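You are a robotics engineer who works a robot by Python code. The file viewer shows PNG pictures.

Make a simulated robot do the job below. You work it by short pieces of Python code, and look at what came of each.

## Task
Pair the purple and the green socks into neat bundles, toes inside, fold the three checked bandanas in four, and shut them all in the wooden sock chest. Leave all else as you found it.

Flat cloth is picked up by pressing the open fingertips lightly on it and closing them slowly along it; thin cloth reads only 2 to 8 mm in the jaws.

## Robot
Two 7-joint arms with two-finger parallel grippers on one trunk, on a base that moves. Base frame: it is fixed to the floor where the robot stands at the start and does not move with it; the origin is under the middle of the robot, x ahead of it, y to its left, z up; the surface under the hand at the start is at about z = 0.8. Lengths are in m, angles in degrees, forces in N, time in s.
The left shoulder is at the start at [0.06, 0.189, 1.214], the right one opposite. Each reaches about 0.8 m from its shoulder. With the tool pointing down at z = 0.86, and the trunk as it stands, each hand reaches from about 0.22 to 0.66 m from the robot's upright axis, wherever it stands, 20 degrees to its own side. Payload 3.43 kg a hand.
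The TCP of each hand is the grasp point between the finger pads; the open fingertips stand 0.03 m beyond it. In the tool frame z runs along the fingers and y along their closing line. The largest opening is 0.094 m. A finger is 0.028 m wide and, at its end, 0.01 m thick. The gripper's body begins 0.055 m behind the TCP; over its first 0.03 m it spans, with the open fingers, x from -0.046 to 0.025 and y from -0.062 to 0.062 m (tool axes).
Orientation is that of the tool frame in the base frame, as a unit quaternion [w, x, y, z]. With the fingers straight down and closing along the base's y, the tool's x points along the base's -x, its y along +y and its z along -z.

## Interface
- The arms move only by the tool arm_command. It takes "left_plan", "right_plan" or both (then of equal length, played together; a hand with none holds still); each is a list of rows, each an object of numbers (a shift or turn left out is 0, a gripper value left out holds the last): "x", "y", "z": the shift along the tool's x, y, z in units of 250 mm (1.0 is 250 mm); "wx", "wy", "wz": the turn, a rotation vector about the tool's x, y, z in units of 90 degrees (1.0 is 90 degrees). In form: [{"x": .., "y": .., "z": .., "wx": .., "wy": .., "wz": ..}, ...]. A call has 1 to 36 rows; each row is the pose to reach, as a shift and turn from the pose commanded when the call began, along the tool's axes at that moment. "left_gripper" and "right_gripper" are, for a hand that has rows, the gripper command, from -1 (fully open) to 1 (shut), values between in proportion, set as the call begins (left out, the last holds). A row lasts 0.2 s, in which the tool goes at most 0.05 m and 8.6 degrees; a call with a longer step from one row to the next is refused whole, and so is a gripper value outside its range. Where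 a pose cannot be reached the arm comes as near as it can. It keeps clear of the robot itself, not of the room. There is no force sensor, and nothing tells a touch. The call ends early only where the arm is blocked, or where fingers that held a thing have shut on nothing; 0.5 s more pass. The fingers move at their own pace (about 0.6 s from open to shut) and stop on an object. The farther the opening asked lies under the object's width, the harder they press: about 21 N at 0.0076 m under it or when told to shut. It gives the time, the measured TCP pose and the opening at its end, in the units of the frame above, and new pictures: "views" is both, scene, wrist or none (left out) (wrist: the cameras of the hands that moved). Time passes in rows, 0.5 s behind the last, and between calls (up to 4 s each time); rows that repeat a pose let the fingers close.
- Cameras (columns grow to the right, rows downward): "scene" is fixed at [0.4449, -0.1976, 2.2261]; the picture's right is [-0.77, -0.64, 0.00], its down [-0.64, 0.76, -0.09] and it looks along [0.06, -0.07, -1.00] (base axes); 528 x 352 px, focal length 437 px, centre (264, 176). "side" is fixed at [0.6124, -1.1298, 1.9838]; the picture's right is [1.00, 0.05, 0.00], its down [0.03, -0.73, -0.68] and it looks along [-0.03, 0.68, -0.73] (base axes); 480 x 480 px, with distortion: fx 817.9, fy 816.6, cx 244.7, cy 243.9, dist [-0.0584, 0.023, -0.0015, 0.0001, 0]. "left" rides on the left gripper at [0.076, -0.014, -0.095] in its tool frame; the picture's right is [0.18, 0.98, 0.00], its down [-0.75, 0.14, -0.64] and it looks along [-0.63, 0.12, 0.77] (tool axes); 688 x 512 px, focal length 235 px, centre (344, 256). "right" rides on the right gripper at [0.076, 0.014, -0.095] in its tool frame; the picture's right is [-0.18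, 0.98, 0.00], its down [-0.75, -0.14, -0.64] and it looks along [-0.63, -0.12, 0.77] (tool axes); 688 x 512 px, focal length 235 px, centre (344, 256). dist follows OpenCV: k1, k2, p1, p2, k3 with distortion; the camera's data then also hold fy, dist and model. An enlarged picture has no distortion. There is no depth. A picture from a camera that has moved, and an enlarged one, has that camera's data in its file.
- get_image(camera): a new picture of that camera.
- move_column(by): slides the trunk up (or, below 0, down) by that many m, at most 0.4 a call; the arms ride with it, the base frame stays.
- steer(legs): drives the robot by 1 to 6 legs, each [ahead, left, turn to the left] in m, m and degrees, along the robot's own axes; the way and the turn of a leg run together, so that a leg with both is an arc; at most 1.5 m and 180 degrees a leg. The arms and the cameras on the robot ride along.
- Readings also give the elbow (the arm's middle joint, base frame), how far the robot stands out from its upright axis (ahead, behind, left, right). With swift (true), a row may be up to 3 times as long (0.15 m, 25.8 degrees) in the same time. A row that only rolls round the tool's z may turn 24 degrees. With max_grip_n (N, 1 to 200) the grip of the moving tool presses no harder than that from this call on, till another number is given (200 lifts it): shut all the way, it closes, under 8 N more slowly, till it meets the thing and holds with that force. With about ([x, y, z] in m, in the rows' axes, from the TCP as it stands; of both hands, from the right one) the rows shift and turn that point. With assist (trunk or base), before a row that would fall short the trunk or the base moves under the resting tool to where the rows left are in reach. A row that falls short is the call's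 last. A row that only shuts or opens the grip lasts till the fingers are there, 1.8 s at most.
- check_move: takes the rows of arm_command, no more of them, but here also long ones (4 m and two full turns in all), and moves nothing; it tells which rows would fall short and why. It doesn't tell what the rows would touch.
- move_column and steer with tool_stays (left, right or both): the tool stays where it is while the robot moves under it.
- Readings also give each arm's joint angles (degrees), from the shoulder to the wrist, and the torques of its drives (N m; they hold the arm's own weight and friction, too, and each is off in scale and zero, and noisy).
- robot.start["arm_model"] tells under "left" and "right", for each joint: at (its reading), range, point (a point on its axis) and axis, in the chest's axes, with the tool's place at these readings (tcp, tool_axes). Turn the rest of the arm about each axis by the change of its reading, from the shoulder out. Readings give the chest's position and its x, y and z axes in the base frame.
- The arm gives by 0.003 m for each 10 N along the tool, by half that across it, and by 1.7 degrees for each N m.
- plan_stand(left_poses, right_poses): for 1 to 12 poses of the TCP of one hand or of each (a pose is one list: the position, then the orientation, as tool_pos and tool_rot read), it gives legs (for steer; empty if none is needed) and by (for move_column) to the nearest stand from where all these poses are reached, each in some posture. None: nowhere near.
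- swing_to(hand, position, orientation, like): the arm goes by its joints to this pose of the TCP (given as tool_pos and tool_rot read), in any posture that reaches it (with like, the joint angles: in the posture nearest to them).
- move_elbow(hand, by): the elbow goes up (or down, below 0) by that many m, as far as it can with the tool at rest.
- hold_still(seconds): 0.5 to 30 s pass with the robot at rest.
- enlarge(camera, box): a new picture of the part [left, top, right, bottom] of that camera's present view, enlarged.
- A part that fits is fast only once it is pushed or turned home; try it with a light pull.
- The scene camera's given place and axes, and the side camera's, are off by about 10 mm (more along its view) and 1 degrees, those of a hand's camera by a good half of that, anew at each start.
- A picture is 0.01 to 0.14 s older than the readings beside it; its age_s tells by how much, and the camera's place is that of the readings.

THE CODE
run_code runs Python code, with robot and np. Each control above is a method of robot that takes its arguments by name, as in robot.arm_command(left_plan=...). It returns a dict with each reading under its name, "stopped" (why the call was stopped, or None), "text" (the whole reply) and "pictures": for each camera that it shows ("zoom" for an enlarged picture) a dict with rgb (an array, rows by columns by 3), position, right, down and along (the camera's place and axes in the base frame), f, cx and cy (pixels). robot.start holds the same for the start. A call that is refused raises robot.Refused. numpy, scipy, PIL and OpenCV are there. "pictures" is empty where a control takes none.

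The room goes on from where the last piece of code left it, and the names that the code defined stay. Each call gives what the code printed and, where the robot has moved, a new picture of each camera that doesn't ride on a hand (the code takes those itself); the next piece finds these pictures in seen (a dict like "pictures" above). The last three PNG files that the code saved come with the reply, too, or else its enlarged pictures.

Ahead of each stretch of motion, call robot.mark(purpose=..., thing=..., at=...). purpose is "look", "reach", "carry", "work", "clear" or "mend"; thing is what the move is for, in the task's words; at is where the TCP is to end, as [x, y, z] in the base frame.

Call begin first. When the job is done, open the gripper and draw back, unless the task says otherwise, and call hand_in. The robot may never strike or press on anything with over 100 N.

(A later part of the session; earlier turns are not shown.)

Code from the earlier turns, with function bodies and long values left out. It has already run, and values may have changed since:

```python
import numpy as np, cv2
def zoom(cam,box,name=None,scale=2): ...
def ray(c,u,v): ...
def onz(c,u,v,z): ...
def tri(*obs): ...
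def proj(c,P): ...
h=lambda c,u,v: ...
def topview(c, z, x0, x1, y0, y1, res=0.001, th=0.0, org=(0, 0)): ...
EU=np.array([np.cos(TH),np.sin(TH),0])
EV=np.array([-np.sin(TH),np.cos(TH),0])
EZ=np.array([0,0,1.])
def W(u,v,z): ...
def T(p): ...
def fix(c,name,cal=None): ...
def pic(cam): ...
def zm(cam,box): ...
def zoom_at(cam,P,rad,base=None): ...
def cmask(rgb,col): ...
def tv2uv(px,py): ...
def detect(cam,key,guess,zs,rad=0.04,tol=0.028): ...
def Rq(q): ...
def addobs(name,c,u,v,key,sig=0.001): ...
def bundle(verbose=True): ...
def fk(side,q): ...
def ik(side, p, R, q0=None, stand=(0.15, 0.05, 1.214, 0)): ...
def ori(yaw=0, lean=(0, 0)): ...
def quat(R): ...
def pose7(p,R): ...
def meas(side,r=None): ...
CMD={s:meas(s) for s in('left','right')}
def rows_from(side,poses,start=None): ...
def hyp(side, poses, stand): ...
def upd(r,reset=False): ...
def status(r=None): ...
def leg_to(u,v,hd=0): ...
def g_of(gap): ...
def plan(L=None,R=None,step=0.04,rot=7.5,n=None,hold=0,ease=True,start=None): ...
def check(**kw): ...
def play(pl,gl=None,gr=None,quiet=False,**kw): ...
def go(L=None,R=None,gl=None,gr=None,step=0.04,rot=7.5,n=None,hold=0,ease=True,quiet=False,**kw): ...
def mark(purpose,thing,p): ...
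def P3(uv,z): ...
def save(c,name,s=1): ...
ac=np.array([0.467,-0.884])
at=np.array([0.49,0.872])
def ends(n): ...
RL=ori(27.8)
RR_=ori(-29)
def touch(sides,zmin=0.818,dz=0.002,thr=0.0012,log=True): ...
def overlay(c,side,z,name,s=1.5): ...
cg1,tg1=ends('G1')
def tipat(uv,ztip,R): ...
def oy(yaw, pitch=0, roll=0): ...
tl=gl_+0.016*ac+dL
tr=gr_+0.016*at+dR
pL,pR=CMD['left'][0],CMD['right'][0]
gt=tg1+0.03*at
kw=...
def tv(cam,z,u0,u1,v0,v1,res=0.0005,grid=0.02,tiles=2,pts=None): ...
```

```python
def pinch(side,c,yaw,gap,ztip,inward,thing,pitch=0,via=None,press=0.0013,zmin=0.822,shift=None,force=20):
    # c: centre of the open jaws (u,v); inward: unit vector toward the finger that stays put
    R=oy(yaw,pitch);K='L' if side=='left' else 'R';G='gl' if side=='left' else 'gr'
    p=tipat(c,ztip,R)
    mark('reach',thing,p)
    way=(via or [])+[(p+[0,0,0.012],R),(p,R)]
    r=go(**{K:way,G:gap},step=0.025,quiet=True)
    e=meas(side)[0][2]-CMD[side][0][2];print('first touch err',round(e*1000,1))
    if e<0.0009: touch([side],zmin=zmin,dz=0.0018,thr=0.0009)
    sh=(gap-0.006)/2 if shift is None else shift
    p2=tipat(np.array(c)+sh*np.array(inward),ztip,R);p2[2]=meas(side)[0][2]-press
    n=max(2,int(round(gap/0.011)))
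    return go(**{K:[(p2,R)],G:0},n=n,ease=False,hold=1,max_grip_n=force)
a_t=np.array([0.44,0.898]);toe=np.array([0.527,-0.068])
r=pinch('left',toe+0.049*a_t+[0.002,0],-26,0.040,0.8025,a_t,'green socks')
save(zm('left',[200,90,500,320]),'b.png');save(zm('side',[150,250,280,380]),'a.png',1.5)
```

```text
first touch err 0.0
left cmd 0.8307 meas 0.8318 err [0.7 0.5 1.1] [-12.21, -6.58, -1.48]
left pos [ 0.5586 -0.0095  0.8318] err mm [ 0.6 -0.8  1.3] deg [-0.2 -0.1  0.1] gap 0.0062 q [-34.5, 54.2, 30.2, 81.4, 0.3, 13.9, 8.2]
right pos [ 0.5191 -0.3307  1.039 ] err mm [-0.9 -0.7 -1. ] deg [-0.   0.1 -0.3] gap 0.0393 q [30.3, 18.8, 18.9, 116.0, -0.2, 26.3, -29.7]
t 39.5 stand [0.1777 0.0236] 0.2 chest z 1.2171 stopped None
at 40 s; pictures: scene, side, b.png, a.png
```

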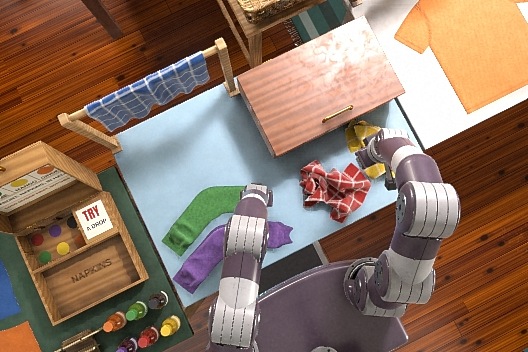

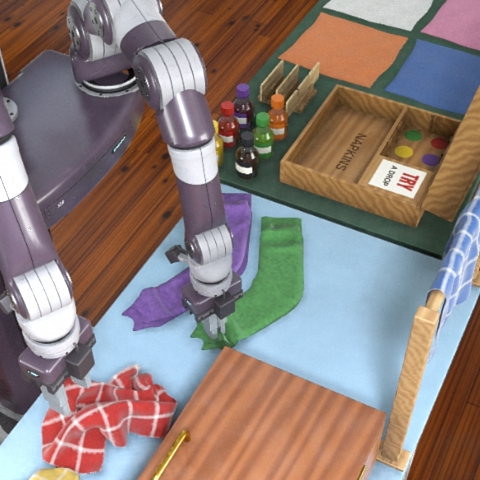

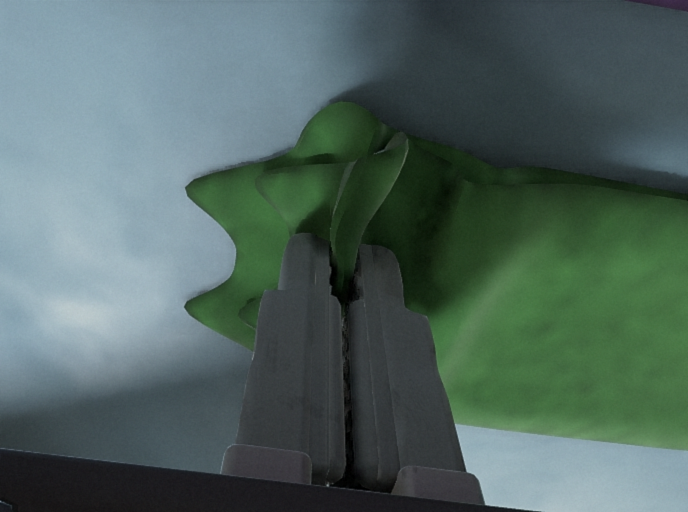

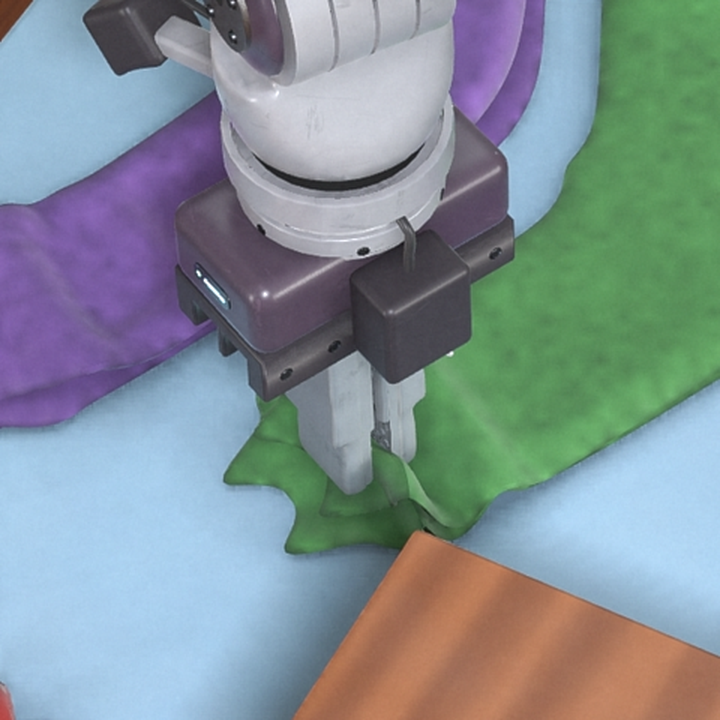

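```python
p0=CMD['left'][0].copy()
cre=np.array([0.585,0.050]);d_in=(cre-p0[:2]);rad=np.linalg.norm(d_in);print(rad)
mark('work','green socks',[0.592,0.106,0.85])
way=[(P3(p0[:2]+d_in*0.15,0.862),oy(-25)),(P3(p0[:2]+d_in*0.55,0.888),oy(-21)),(P3(cre,0.897),oy(-17))]
r=go(L=way,step=0.02)
save(zm('left',[150,50,550,350]),'b.png');save(zm('side',[150,220,300,370]),'a.png',2)
```

```text
0.06462421700879628
left pos [0.5849 0.0512 0.8968] err mm [-0.1  1.2 -0.2] deg [-0.2 -0.2 -0.2] gap 0.0061 q [-24.8, 42.1, 30.3, 90.3, 0.4, 17.0, 7.2]
right pos [ 0.5192 -0.3303  1.0398] err mm [-0.8 -0.3 -0.2] deg [-0.   0.1 -0.3] gap 0.0393 q [30.3, 18.6, 18.9, 116.1, -0.2, 26.3, -29.7]
t 41.3 stand [0.1778 0.0237] 0.2 chest z 1.2171 stopped None
at 42 s; pictures: scene, side, b.png, a.png
```

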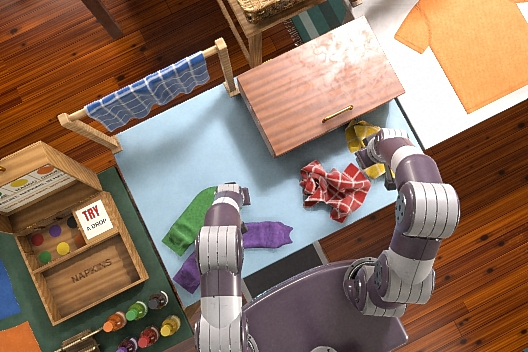

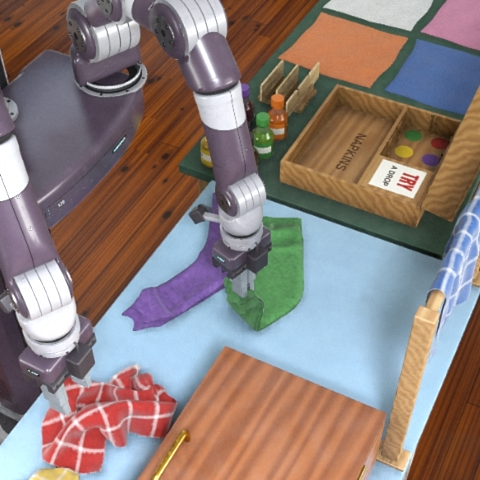

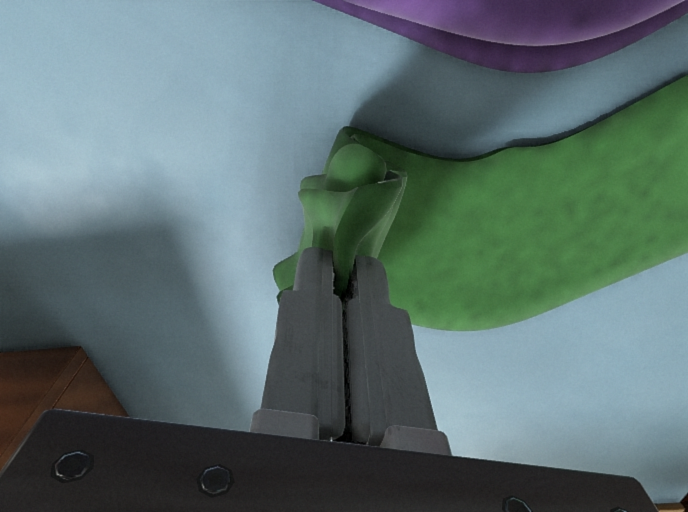

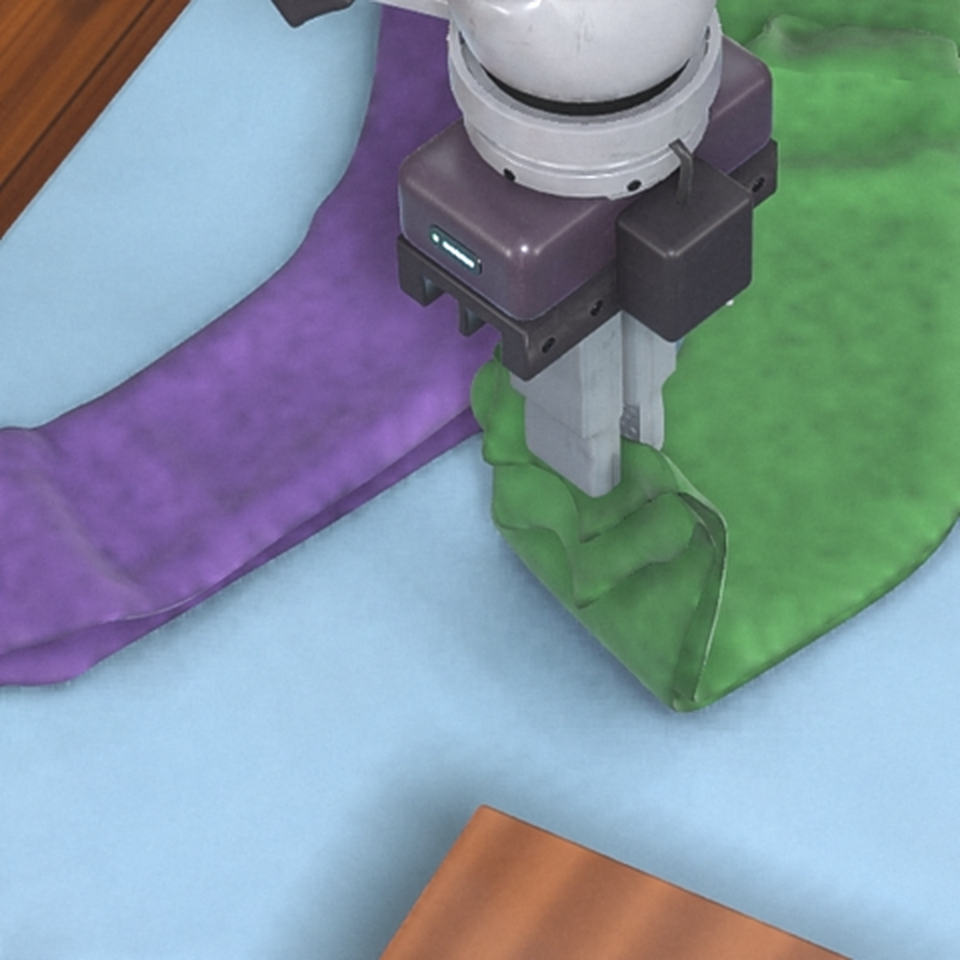

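```python
land=np.array([0.592,0.108]);d_out=land-cre
way=[(P3(cre+d_out*0.45,0.889),oy(-13)),(P3(cre+d_out*0.85,0.868),oy(-9)),(P3(land,0.848),oy(-8))]
r=go(L=way,step=0.02)
save(zm('side',[170,200,320,350]),'c.png',1.5)
a_f=np.array([0.139,0.990])
r=go(L=[(P3(land+0.022*a_f,0.848),oy(-8))],n=2,ease=False,gl=0.055)
save(zm('left',[150,50,550,350]),'b.png');save(zm('side',[170,200,320,350]),'a.png',2)
```

```text
left pos [0.5919 0.1087 0.8477] err mm [-0.1  0.7 -0.3] deg [ 0.  -0.1  0.1] gap 0.0061 q [-16.3, 48.6, 32.8, 87.1, 0.2, 11.3, 8.1]
right pos [ 0.519  -0.3303  1.0398] err mm [-1.  -0.3 -0.2] deg [-0.   0.1 -0.3] gap 0.0393 q [30.3, 18.6, 18.9, 116.2, -0.2, 26.3, -29.8]
t 43.1 stand [0.1778 0.0237] 0.2 chest z 1.2171 stopped None
left pos [0.5946 0.1307 0.8477] err mm [-0.4  0.9 -0.3] deg [-0.1 -0.   0.1] gap 0.0553 q [-12.8, 48.4, 33.1, 87.5, 0.5, 10.9, 4.4]
right pos [ 0.5192 -0.33    1.0399] err mm [-0.8  0.  -0.1] deg [-0.   0.1 -0.3] gap 0.0393 q [30.3, 18.6, 18.9, 116.2, -0.2, 26.3, -29.7]
t 44.0 stand [0.1778 0.0237] 0.2 chest z 1.2172 stopped None
at 45 s; pictures: scene, side, c.png, b.png, a.png
```

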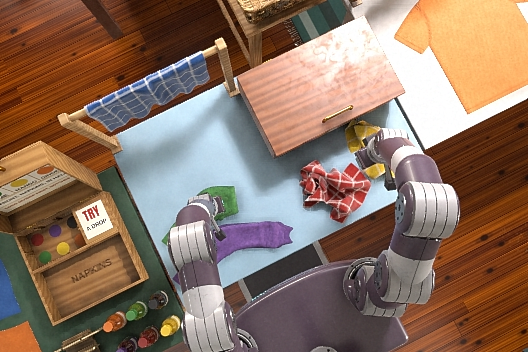

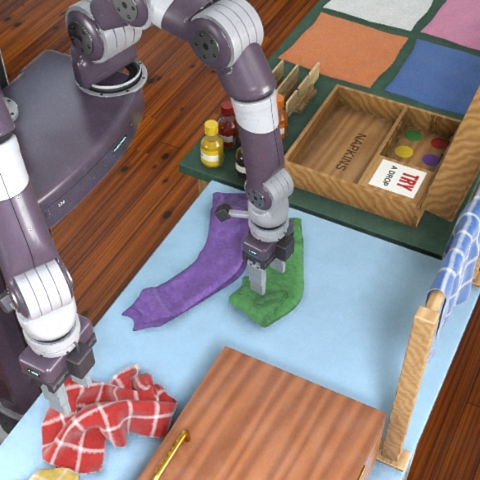

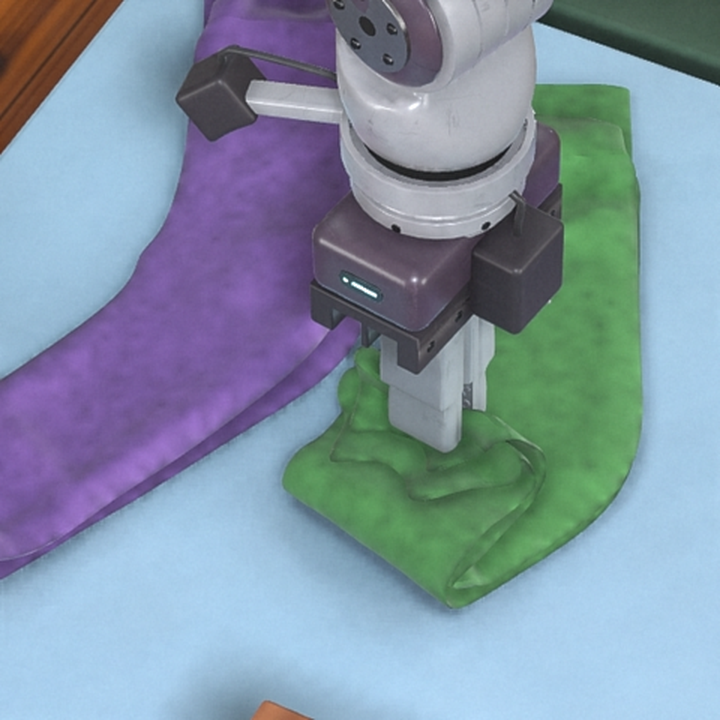

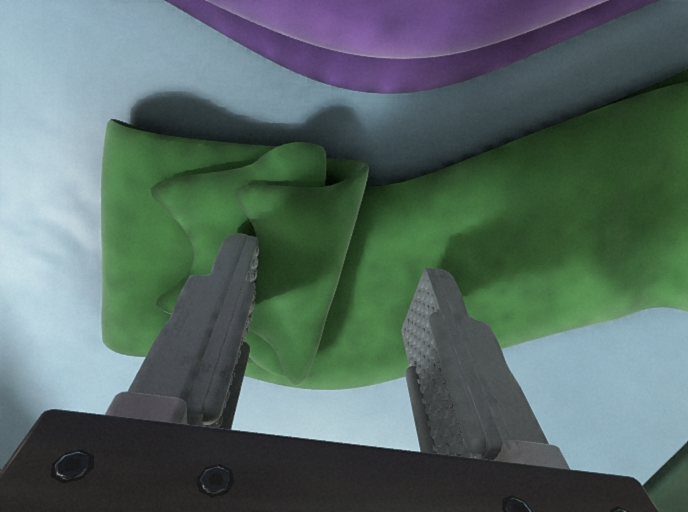

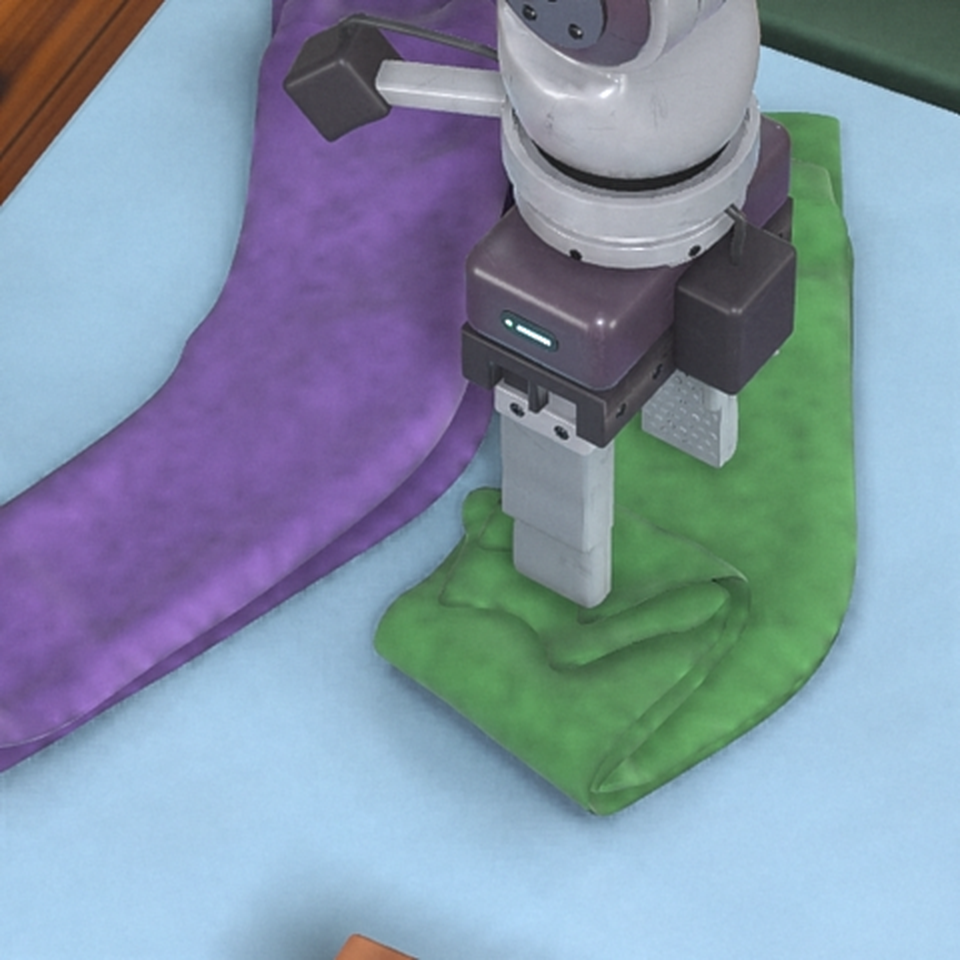

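```python
p0=CMD['left'][0].copy()
mark('work','green socks',P3(p0[:2]+0.06*a_f,0.843))
r=go(L=[(P3(p0[:2]+0.012*a_f,0.845),oy(-8)),(P3(p0[:2]+0.06*a_f,0.843),oy(-6))],step=0.015)
save(zm('left',[50,50,450,350]),'b.png');save(zm('side',[190,200,340,350]),'a.png',2)
```

```text
left pos [0.6031 0.1901 0.8427] err mm [-0.3  1.  -0.3] deg [ 0.2  0.  -0.1] gap 0.0553 q [-3.6, 49.1, 33.3, 86.9, -0.9, 10.6, -1.6]
right pos [ 0.5192 -0.3299  1.0399] err mm [-0.8  0.1 -0.1] deg [-0.   0.1 -0.3] gap 0.0393 q [30.3, 18.6, 18.9, 116.2, -0.2, 26.3, -29.7]
t 46.2 stand [0.1778 0.0237] 0.2 chest z 1.2172 stopped None
at 46 s; pictures: scene, side, b.png, a.png
```

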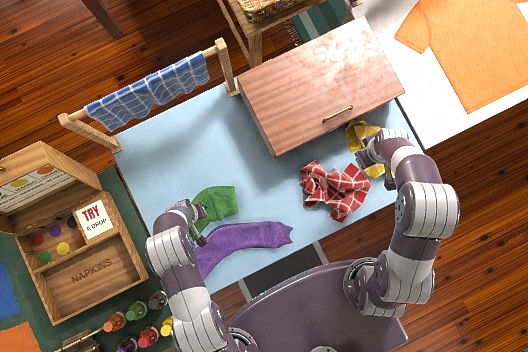

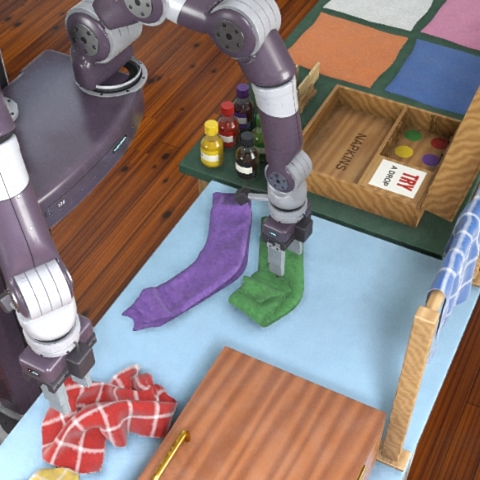

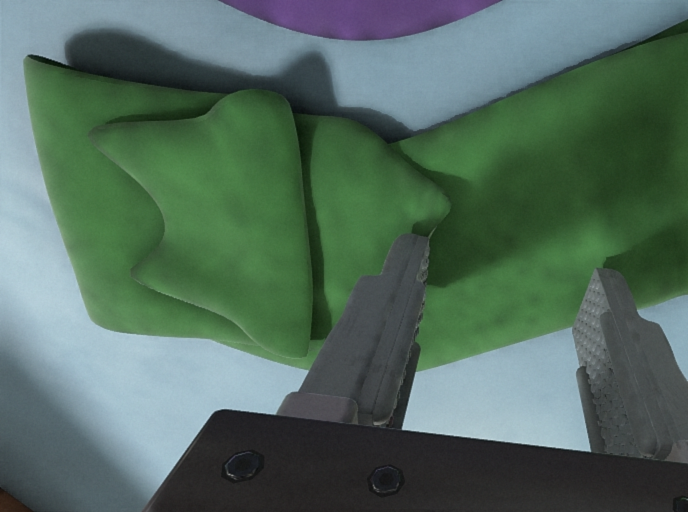

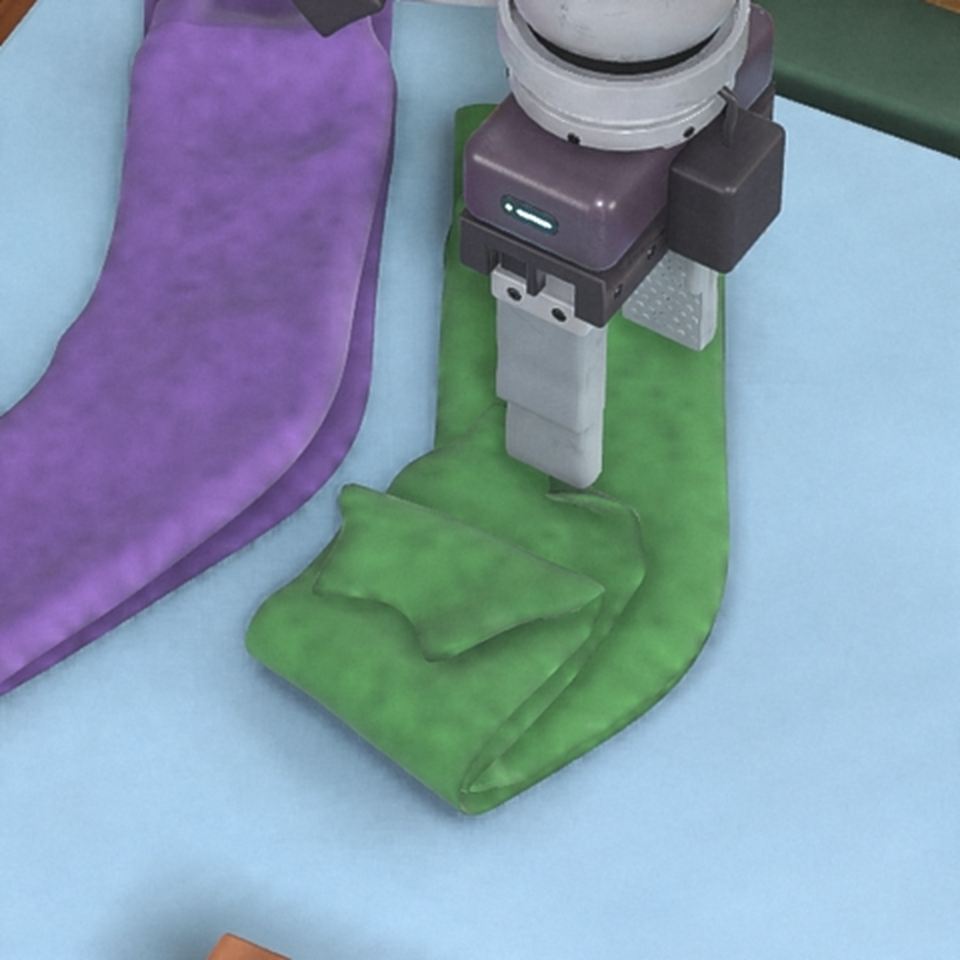

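```python
save(tv('left',0.815,0.51,0.69,0.02,0.24,0.00025),'a.png')
c=zm('left',[50,50,450,350]);s_=zm('side',[190,200,340,350])
print(T(tri((c,90,135),h(s_,315,593))[0]),T(tri((c,132,275),h(s_,430,660))[0]),T(tri((c,308,357),h(s_,602,590))[0]))
```

```text
[0.5643 0.0771 0.818 ] [0.606  0.0683 0.8204] [0.6387 0.1158 0.8189]
at 46 s; pictures: a.png
```

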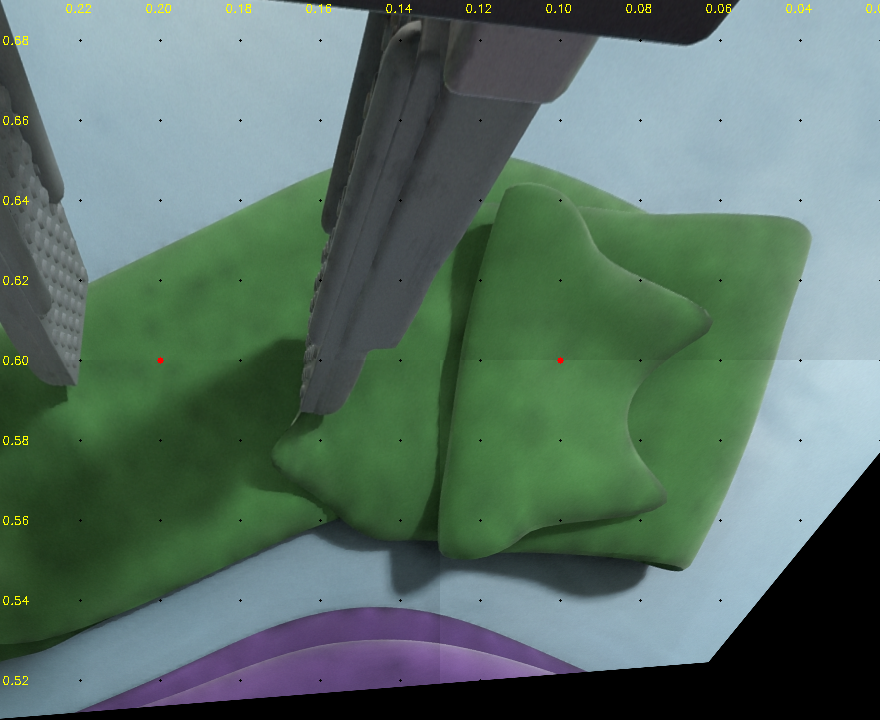

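```python
p0=CMD['left'][0].copy();Rs=oy(-10);a_f=np.array([0.174,0.985])
c0=np.array([0.588,0.090])+0.0275*a_f
mark('work','green socks',P3(c0+0.10*a_f,0.843))
way=[(p0+[0,-0.004,0.018],oy(-7)),(P3(c0+0.006*a_f,0.863),Rs),(P3(c0,0.846),Rs),(P3(c0+0.02*a_f,0.844),Rs),(P3(c0+0.10*a_f,0.8425),Rs)]
pl=plan(L=way[:3],step=0.025);CM=dict(CMD);CM['left']=way[2]
pl2_=plan(L=way[3:],step=0.016,start=CM)
r=play({'left':pl['left']+pl2_['left']})
save(zm('left',[0,50,450,380]),'b.png');save(zm('side',[190,200,340,350]),'a.png',2)
```

```text
left pos [0.6103 0.2164 0.8423] err mm [ 0.1  0.9 -0.2] deg [-0.2 -0.  -0. ] gap 0.0553 q [0.7, 49.7, 33.0, 85.3, 1.3, 11.7, -12.0]
right pos [ 0.5192 -0.3299  1.0399] err mm [-0.8  0.1 -0.1] deg [-0.   0.1 -0.3] gap 0.0393 q [30.3, 18.6, 18.9, 116.2, -0.2, 26.3, -29.7]
t 49.4 stand [0.1778 0.0237] 0.2 chest z 1.2172 stopped None
at 49 s; pictures: scene, side, b.png, a.png
```

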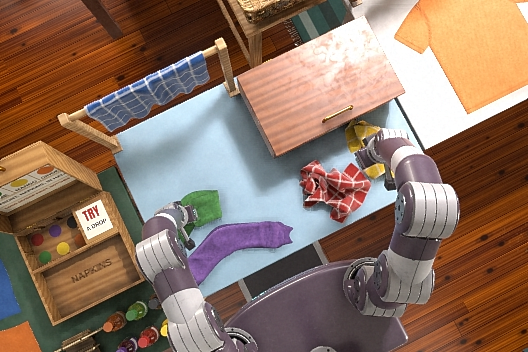

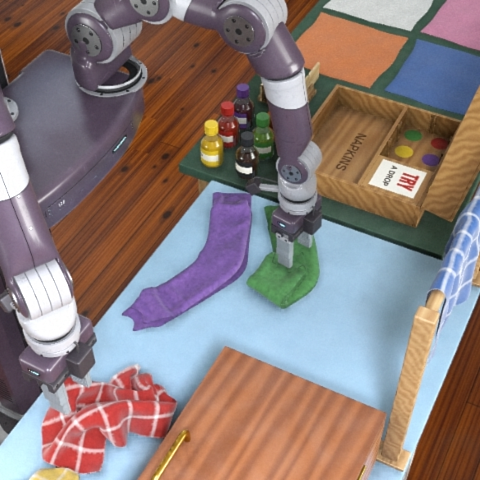

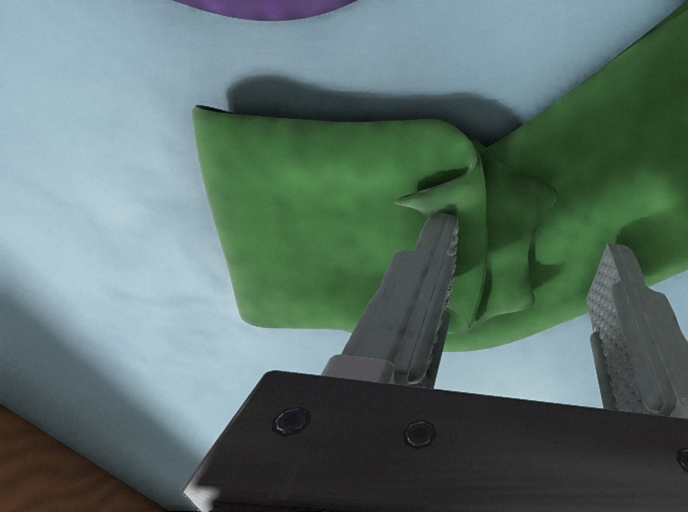

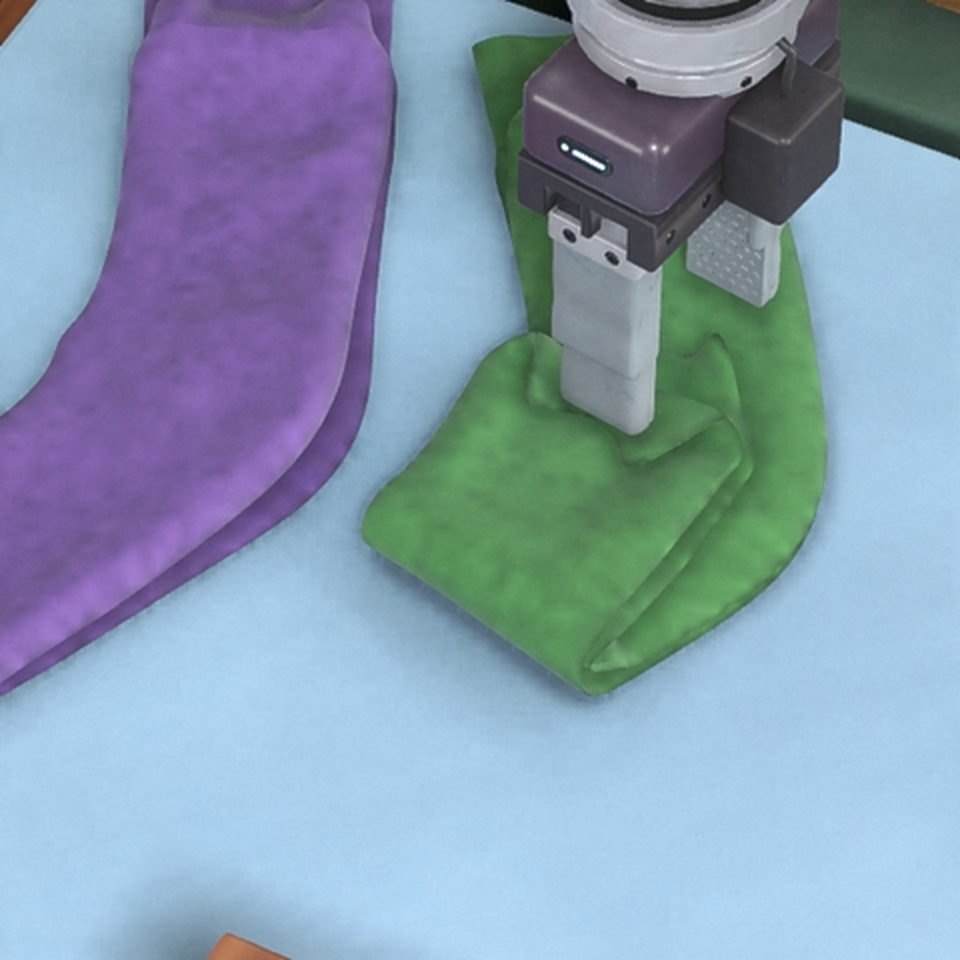

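```python
p0=CMD['left'][0].copy()
mark('reach','green socks',[0.555,0.30,0.88])
r=go(L=[(p0+[0,0.003,0.03],oy(-8)),(np.array([0.59,0.265,0.89]),oy(12)),(np.array([0.56,0.295,0.885]),oy(34))])
save(tv('left',0.807,0.48,0.72,0.06,0.38,0.00035),'a.png');save(zm('side',[210,170,360,320]),'b.png',2)
```

```text
left pos [0.5597 0.2952 0.8849] err mm [-0.3  0.2 -0.1] deg [-0.1 -0.2  0.2] gap 0.0553 q [14.4, 37.5, 36.7, 97.5, 1.4, 8.1, 18.3]
right pos [ 0.519  -0.3292  1.0398] err mm [-1.   0.8 -0.2] deg [-0.1  0.1 -0.3] gap 0.0393 q [30.3, 18.6, 18.9, 116.1, -0.2, 26.3, -29.7]
t 51.4 stand [0.1778 0.0237] 0.2 chest z 1.2171 stopped None
at 51 s; pictures: scene, side, a.png, b.png
```

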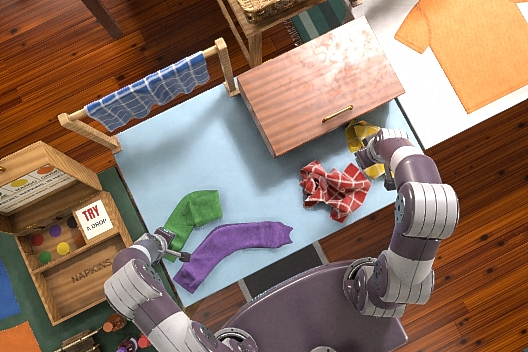

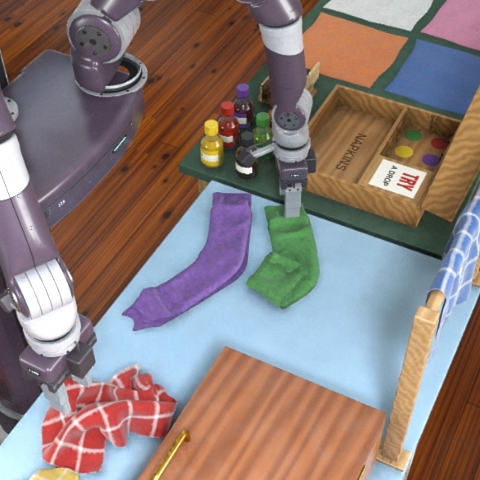

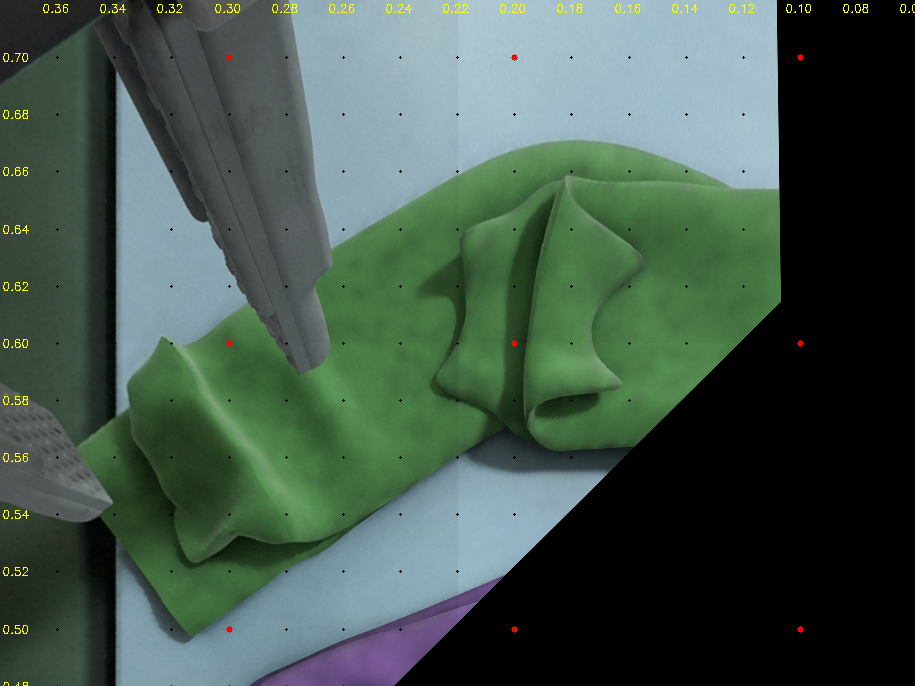

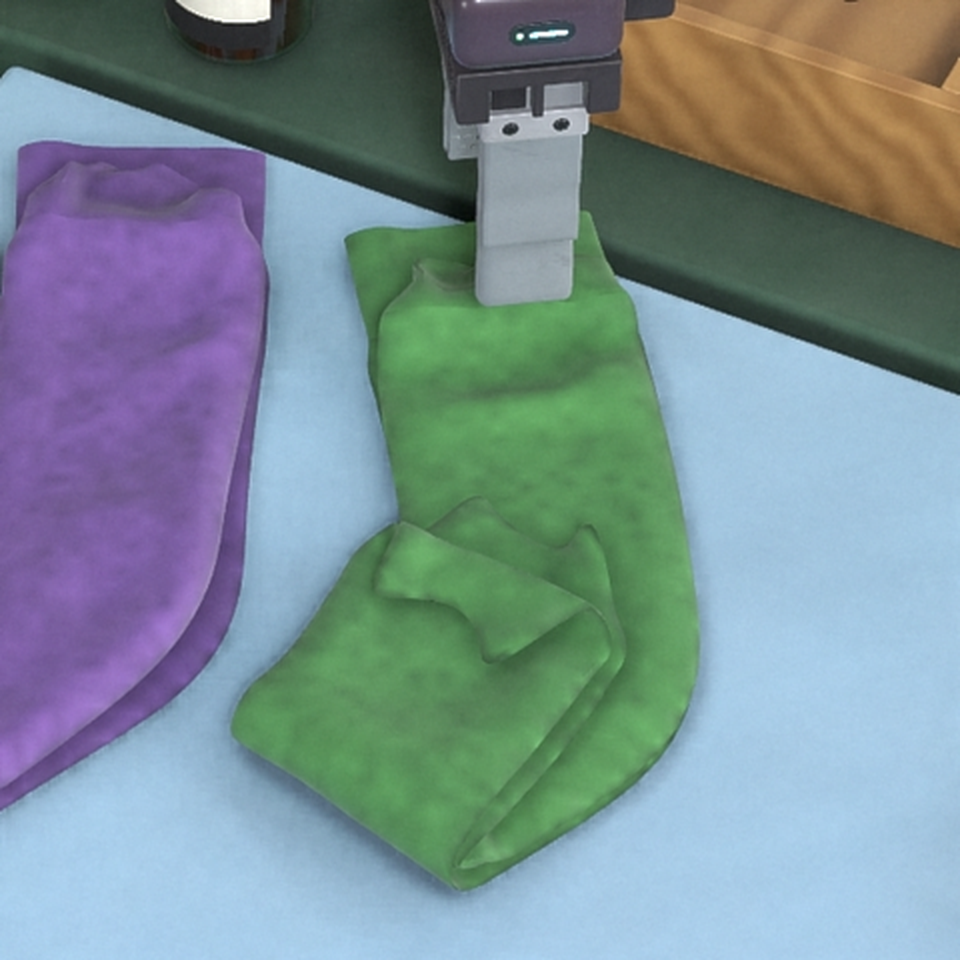

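```python
def pinch(side,c,yaw,gap,ztip,inward,thing,pitch=0,roll=0,via=None,press=0.0013,zmin=0.822,shift=None,force=20,above=0.015):
    R=oy(yaw,pitch,roll);K='L' if side=='left' else 'R';G='gl' if side=='left' else 'gr'
    p=tipat(c,ztip,R)
    mark('reach',thing,p)
    way=(via or [])+[(p+[0,0,above],R),(p,R)]
    r=go(**{K:way,G:gap},step=0.025,quiet=True)
    e=meas(side)[0][2]-CMD[side][0][2];print('first touch err',round(e*1000,1))
    if e<0.0009: touch([side],zmin=zmin,dz=0.0018,thr=0.0009)
    sh=(gap-0.006)/2 if shift is None else shift
    p2=tipat(np.array(c)+sh*np.array(inward),ztip,R);p2[2]=meas(side)[0][2]-press
    n=max(2,int(round(gap/0.012)))
    return go(**{K:[(p2,R)],G:0},n=n,ease=False,hold=1,max_grip_n=force)
a_c=np.array([0.56,-0.83]);cuff=np.array([0.528,0.338])
r=pinch('left',cuff+0.034*a_c,34,0.042,0.7995,a_c,'green socks',roll=-3,press=0.0018,above=0.025)
save(zm('left',[200,90,500,320]),'b.png');save(zm('side',[230,170,350,290]),'a.png',1.5)
```

```text
first touch err 2.5
left pos [0.5559 0.297  0.833 ] err mm [-0.4  0.8  2.8] deg [ 0.1 -0.4  0.2] gap 0.0047 q [16.5, 39.5, 51.6, 82.0, 27.5, 6.3, -9.7]
right pos [ 0.5188 -0.3291  1.0399] err mm [-1.2  0.9 -0.1] deg [-0.1  0.1 -0.3] gap 0.0393 q [30.2, 18.7, 18.9, 116.0, -0.2, 26.4, -29.6]
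t 53.6 stand [0.1778 0.0237] 0.2 chest z 1.2172 stopped None
at 54 s; pictures: scene, side, b.png, a.png
```

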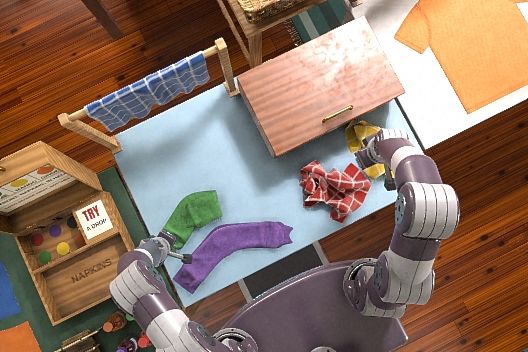

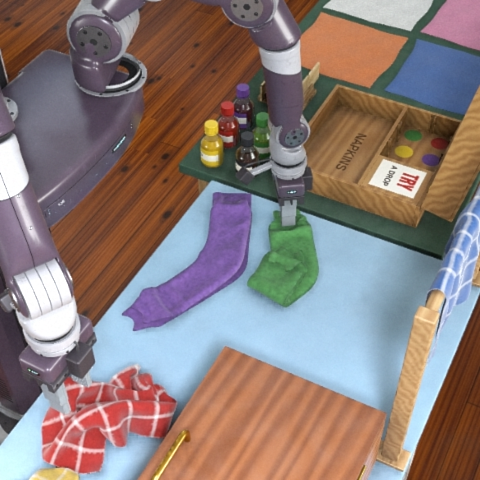

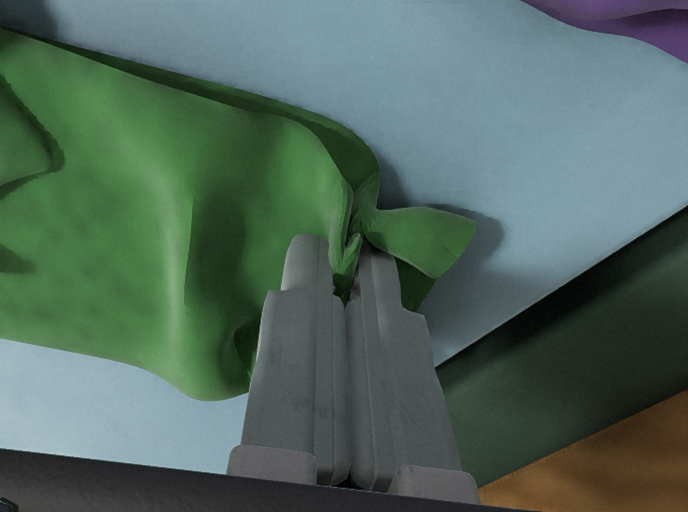

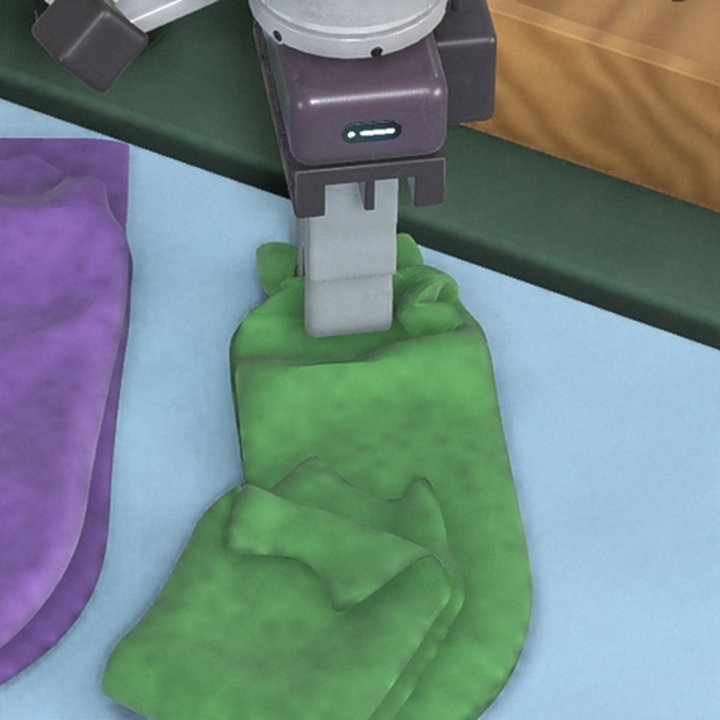

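```python
p0=CMD['left'][0].copy()
cre=np.array([0.603,0.226]);d_in=(cre-p0[:2])
mark('work','green socks',[0.61,0.15,0.856])
way=[(P3(p0[:2]+d_in*0.12,0.868),oy(33)),(P3(p0[:2]+d_in*0.5,0.903),oy(28)),(P3(cre,0.917),oy(20))]
r=go(L=way,step=0.02)
save(zm('left',[150,50,550,350]),'b.png');save(zm('side',[220,170,360,310]),'a.png',2)
```

```text
left pos [0.6025 0.2262 0.9167] err mm [-0.5  0.2 -0.3] deg [ 0.2 -0.2  0.2] gap 0.0046 q [2.0, 40.7, 23.7, 100.6, -0.5, 14.6, 18.5]
right pos [ 0.519  -0.3292  1.0399] err mm [-1.   0.8 -0.1] deg [-0.1  0.1 -0.3] gap 0.0393 q [30.3, 18.6, 18.9, 116.2, -0.2, 26.3, -29.7]
t 55.8 stand [0.1778 0.0237] 0.2 chest z 1.2173 stopped None
at 56 s; pictures: scene, side, b.png, a.png
```

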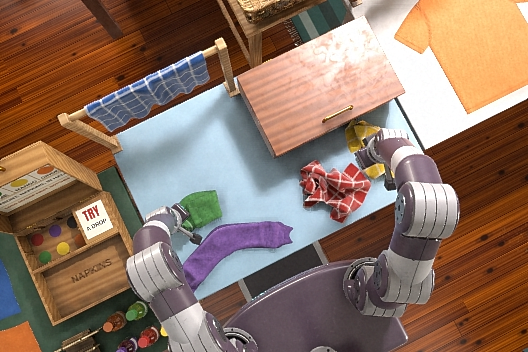

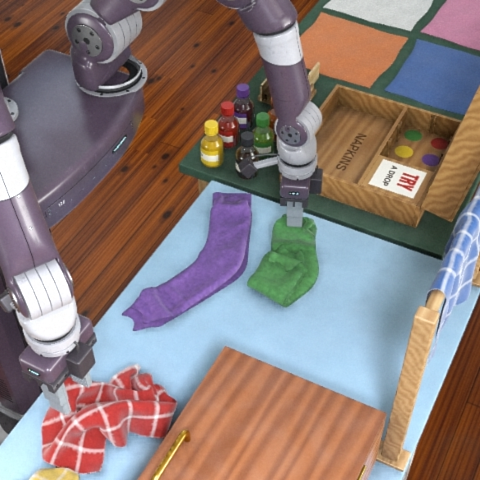

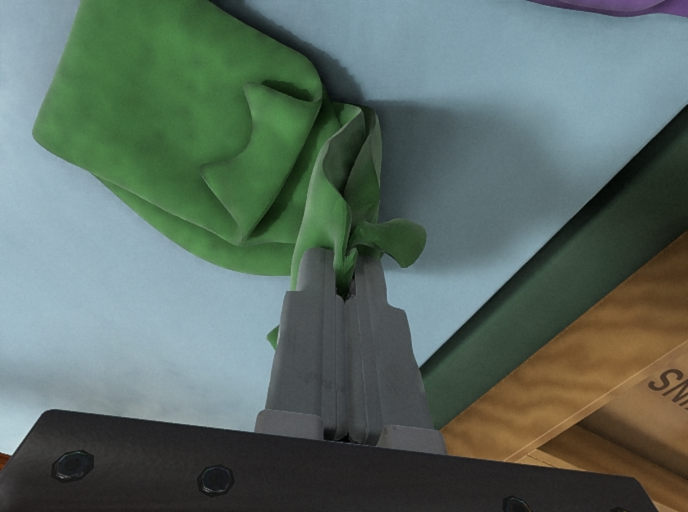

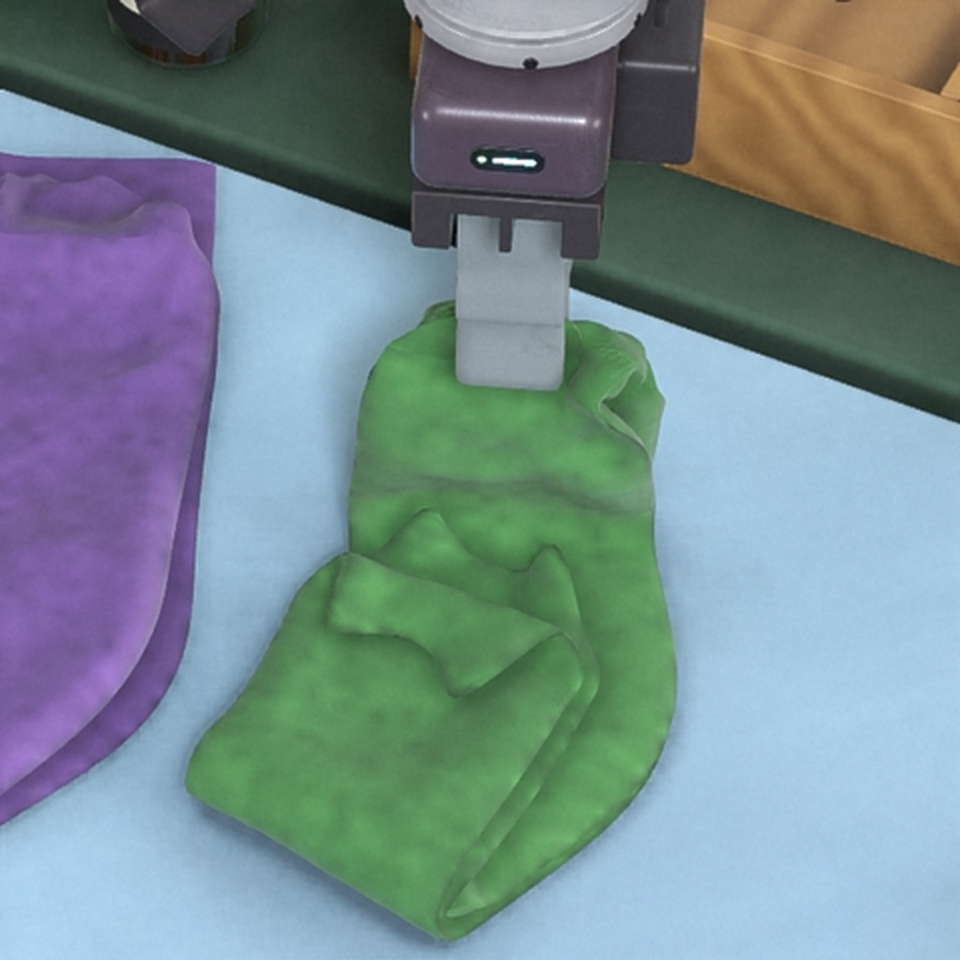

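```python
land=np.array([0.612,0.132]);d_out=land-cre
way=[(P3(cre+d_out*0.4,0.910),oy(13)),(P3(cre+d_out*0.78,0.886),oy(6)),(P3(land,0.856),oy(2))]
r=go(L=way,step=0.02)
save(zm('left',[150,50,600,380]),'b.png');save(zm('side',[220,190,360,330]),'a.png',2)
```

```text
left pos [0.612  0.1317 0.856 ] err mm [-0.  -0.3  0. ] deg [0.1 0.  0.3] gap 0.0044 q [-12.3, 52.5, 24.0, 90.4, -0.3, 13.0, 14.7]
right pos [ 0.5189 -0.3294  1.0398] err mm [-1.1  0.6 -0.2] deg [-0.1  0.1 -0.3] gap 0.0393 q [30.3, 18.6, 18.9, 116.2, -0.2, 26.3, -29.7]
t 62.3 stand [0.1778 0.0237] 0.2 chest z 1.2173 stopped None
at 63 s; pictures: scene, side, b.png, a.png
```

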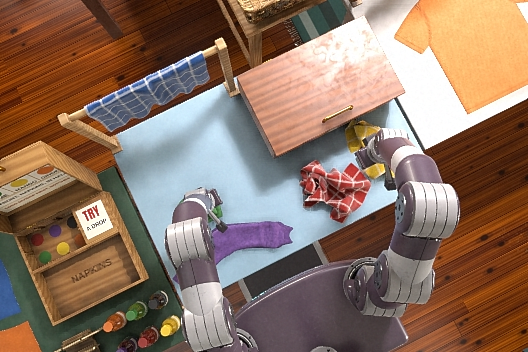

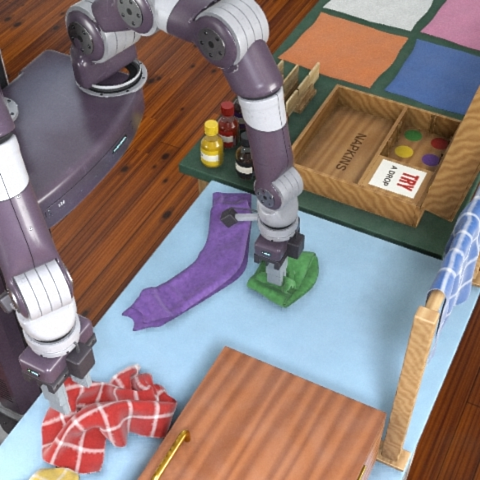

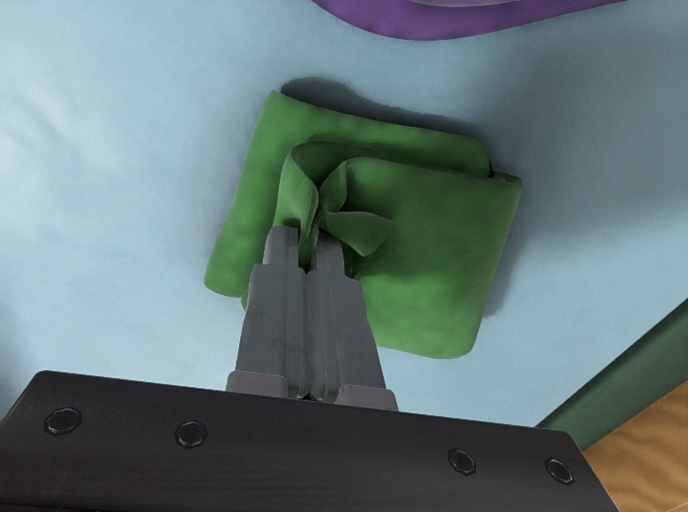

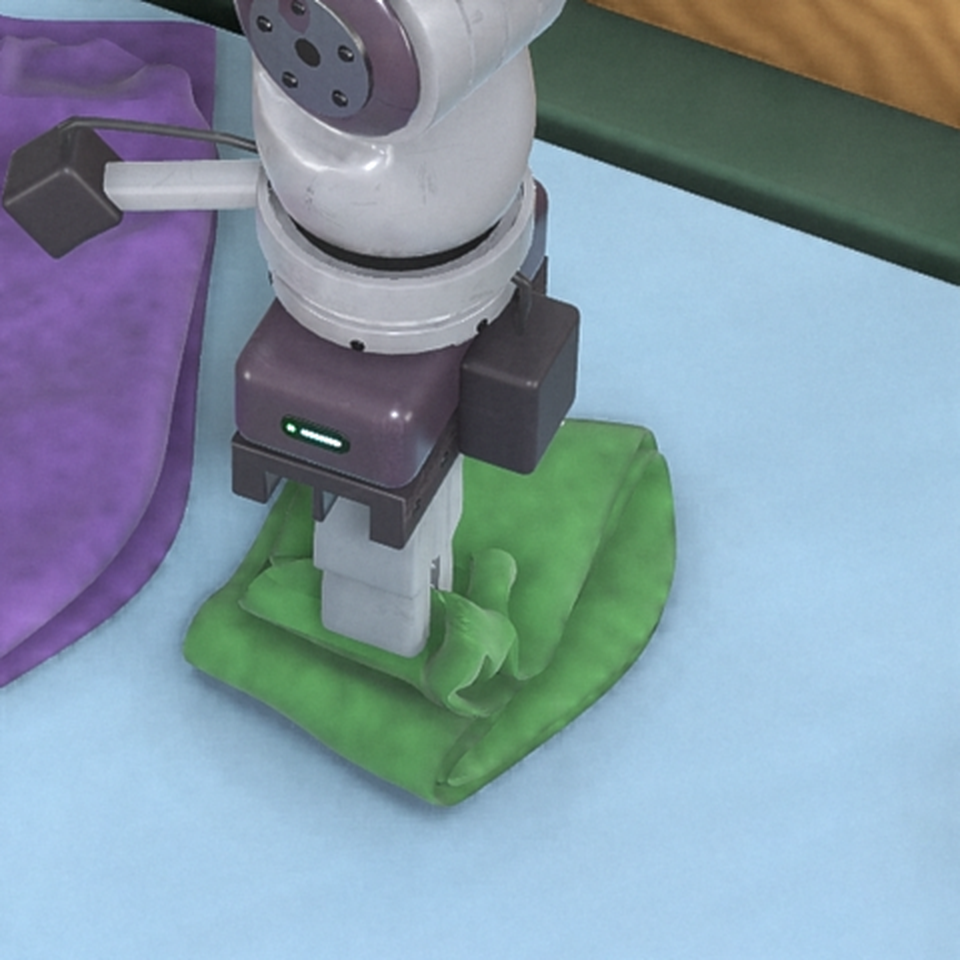

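```python
a_f=np.array([0.035,-1.0])
mark('clear','green socks',P3(land+0.022*a_f,0.858))
r=go(L=[(P3(land+0.022*a_f,0.858),oy(2))],n=2,ease=False,gl=0.055)
save(zm('left',[250,80,600,340]),'b.png');save(zm('side',[220,190,360,330]),'a.png',2)
```

```text
left pos [0.6129 0.1093 0.8576] err mm [ 0.1 -0.7 -0.4] deg [0.3 0.1 0.1] gap 0.0553 q [-15.5, 53.0, 23.4, 89.3, -0.8, 14.4, 18.4]
right pos [ 0.5192 -0.3299  1.0397] err mm [-0.8  0.1 -0.3] deg [-0.   0.1 -0.3] gap 0.0393 q [30.3, 18.6, 18.9, 116.2, -0.2, 26.3, -29.7]
t 63.6 stand [0.1778 0.0237] 0.2 chest z 1.2173 stopped None
at 64 s; pictures: scene, side, b.png, a.png
```

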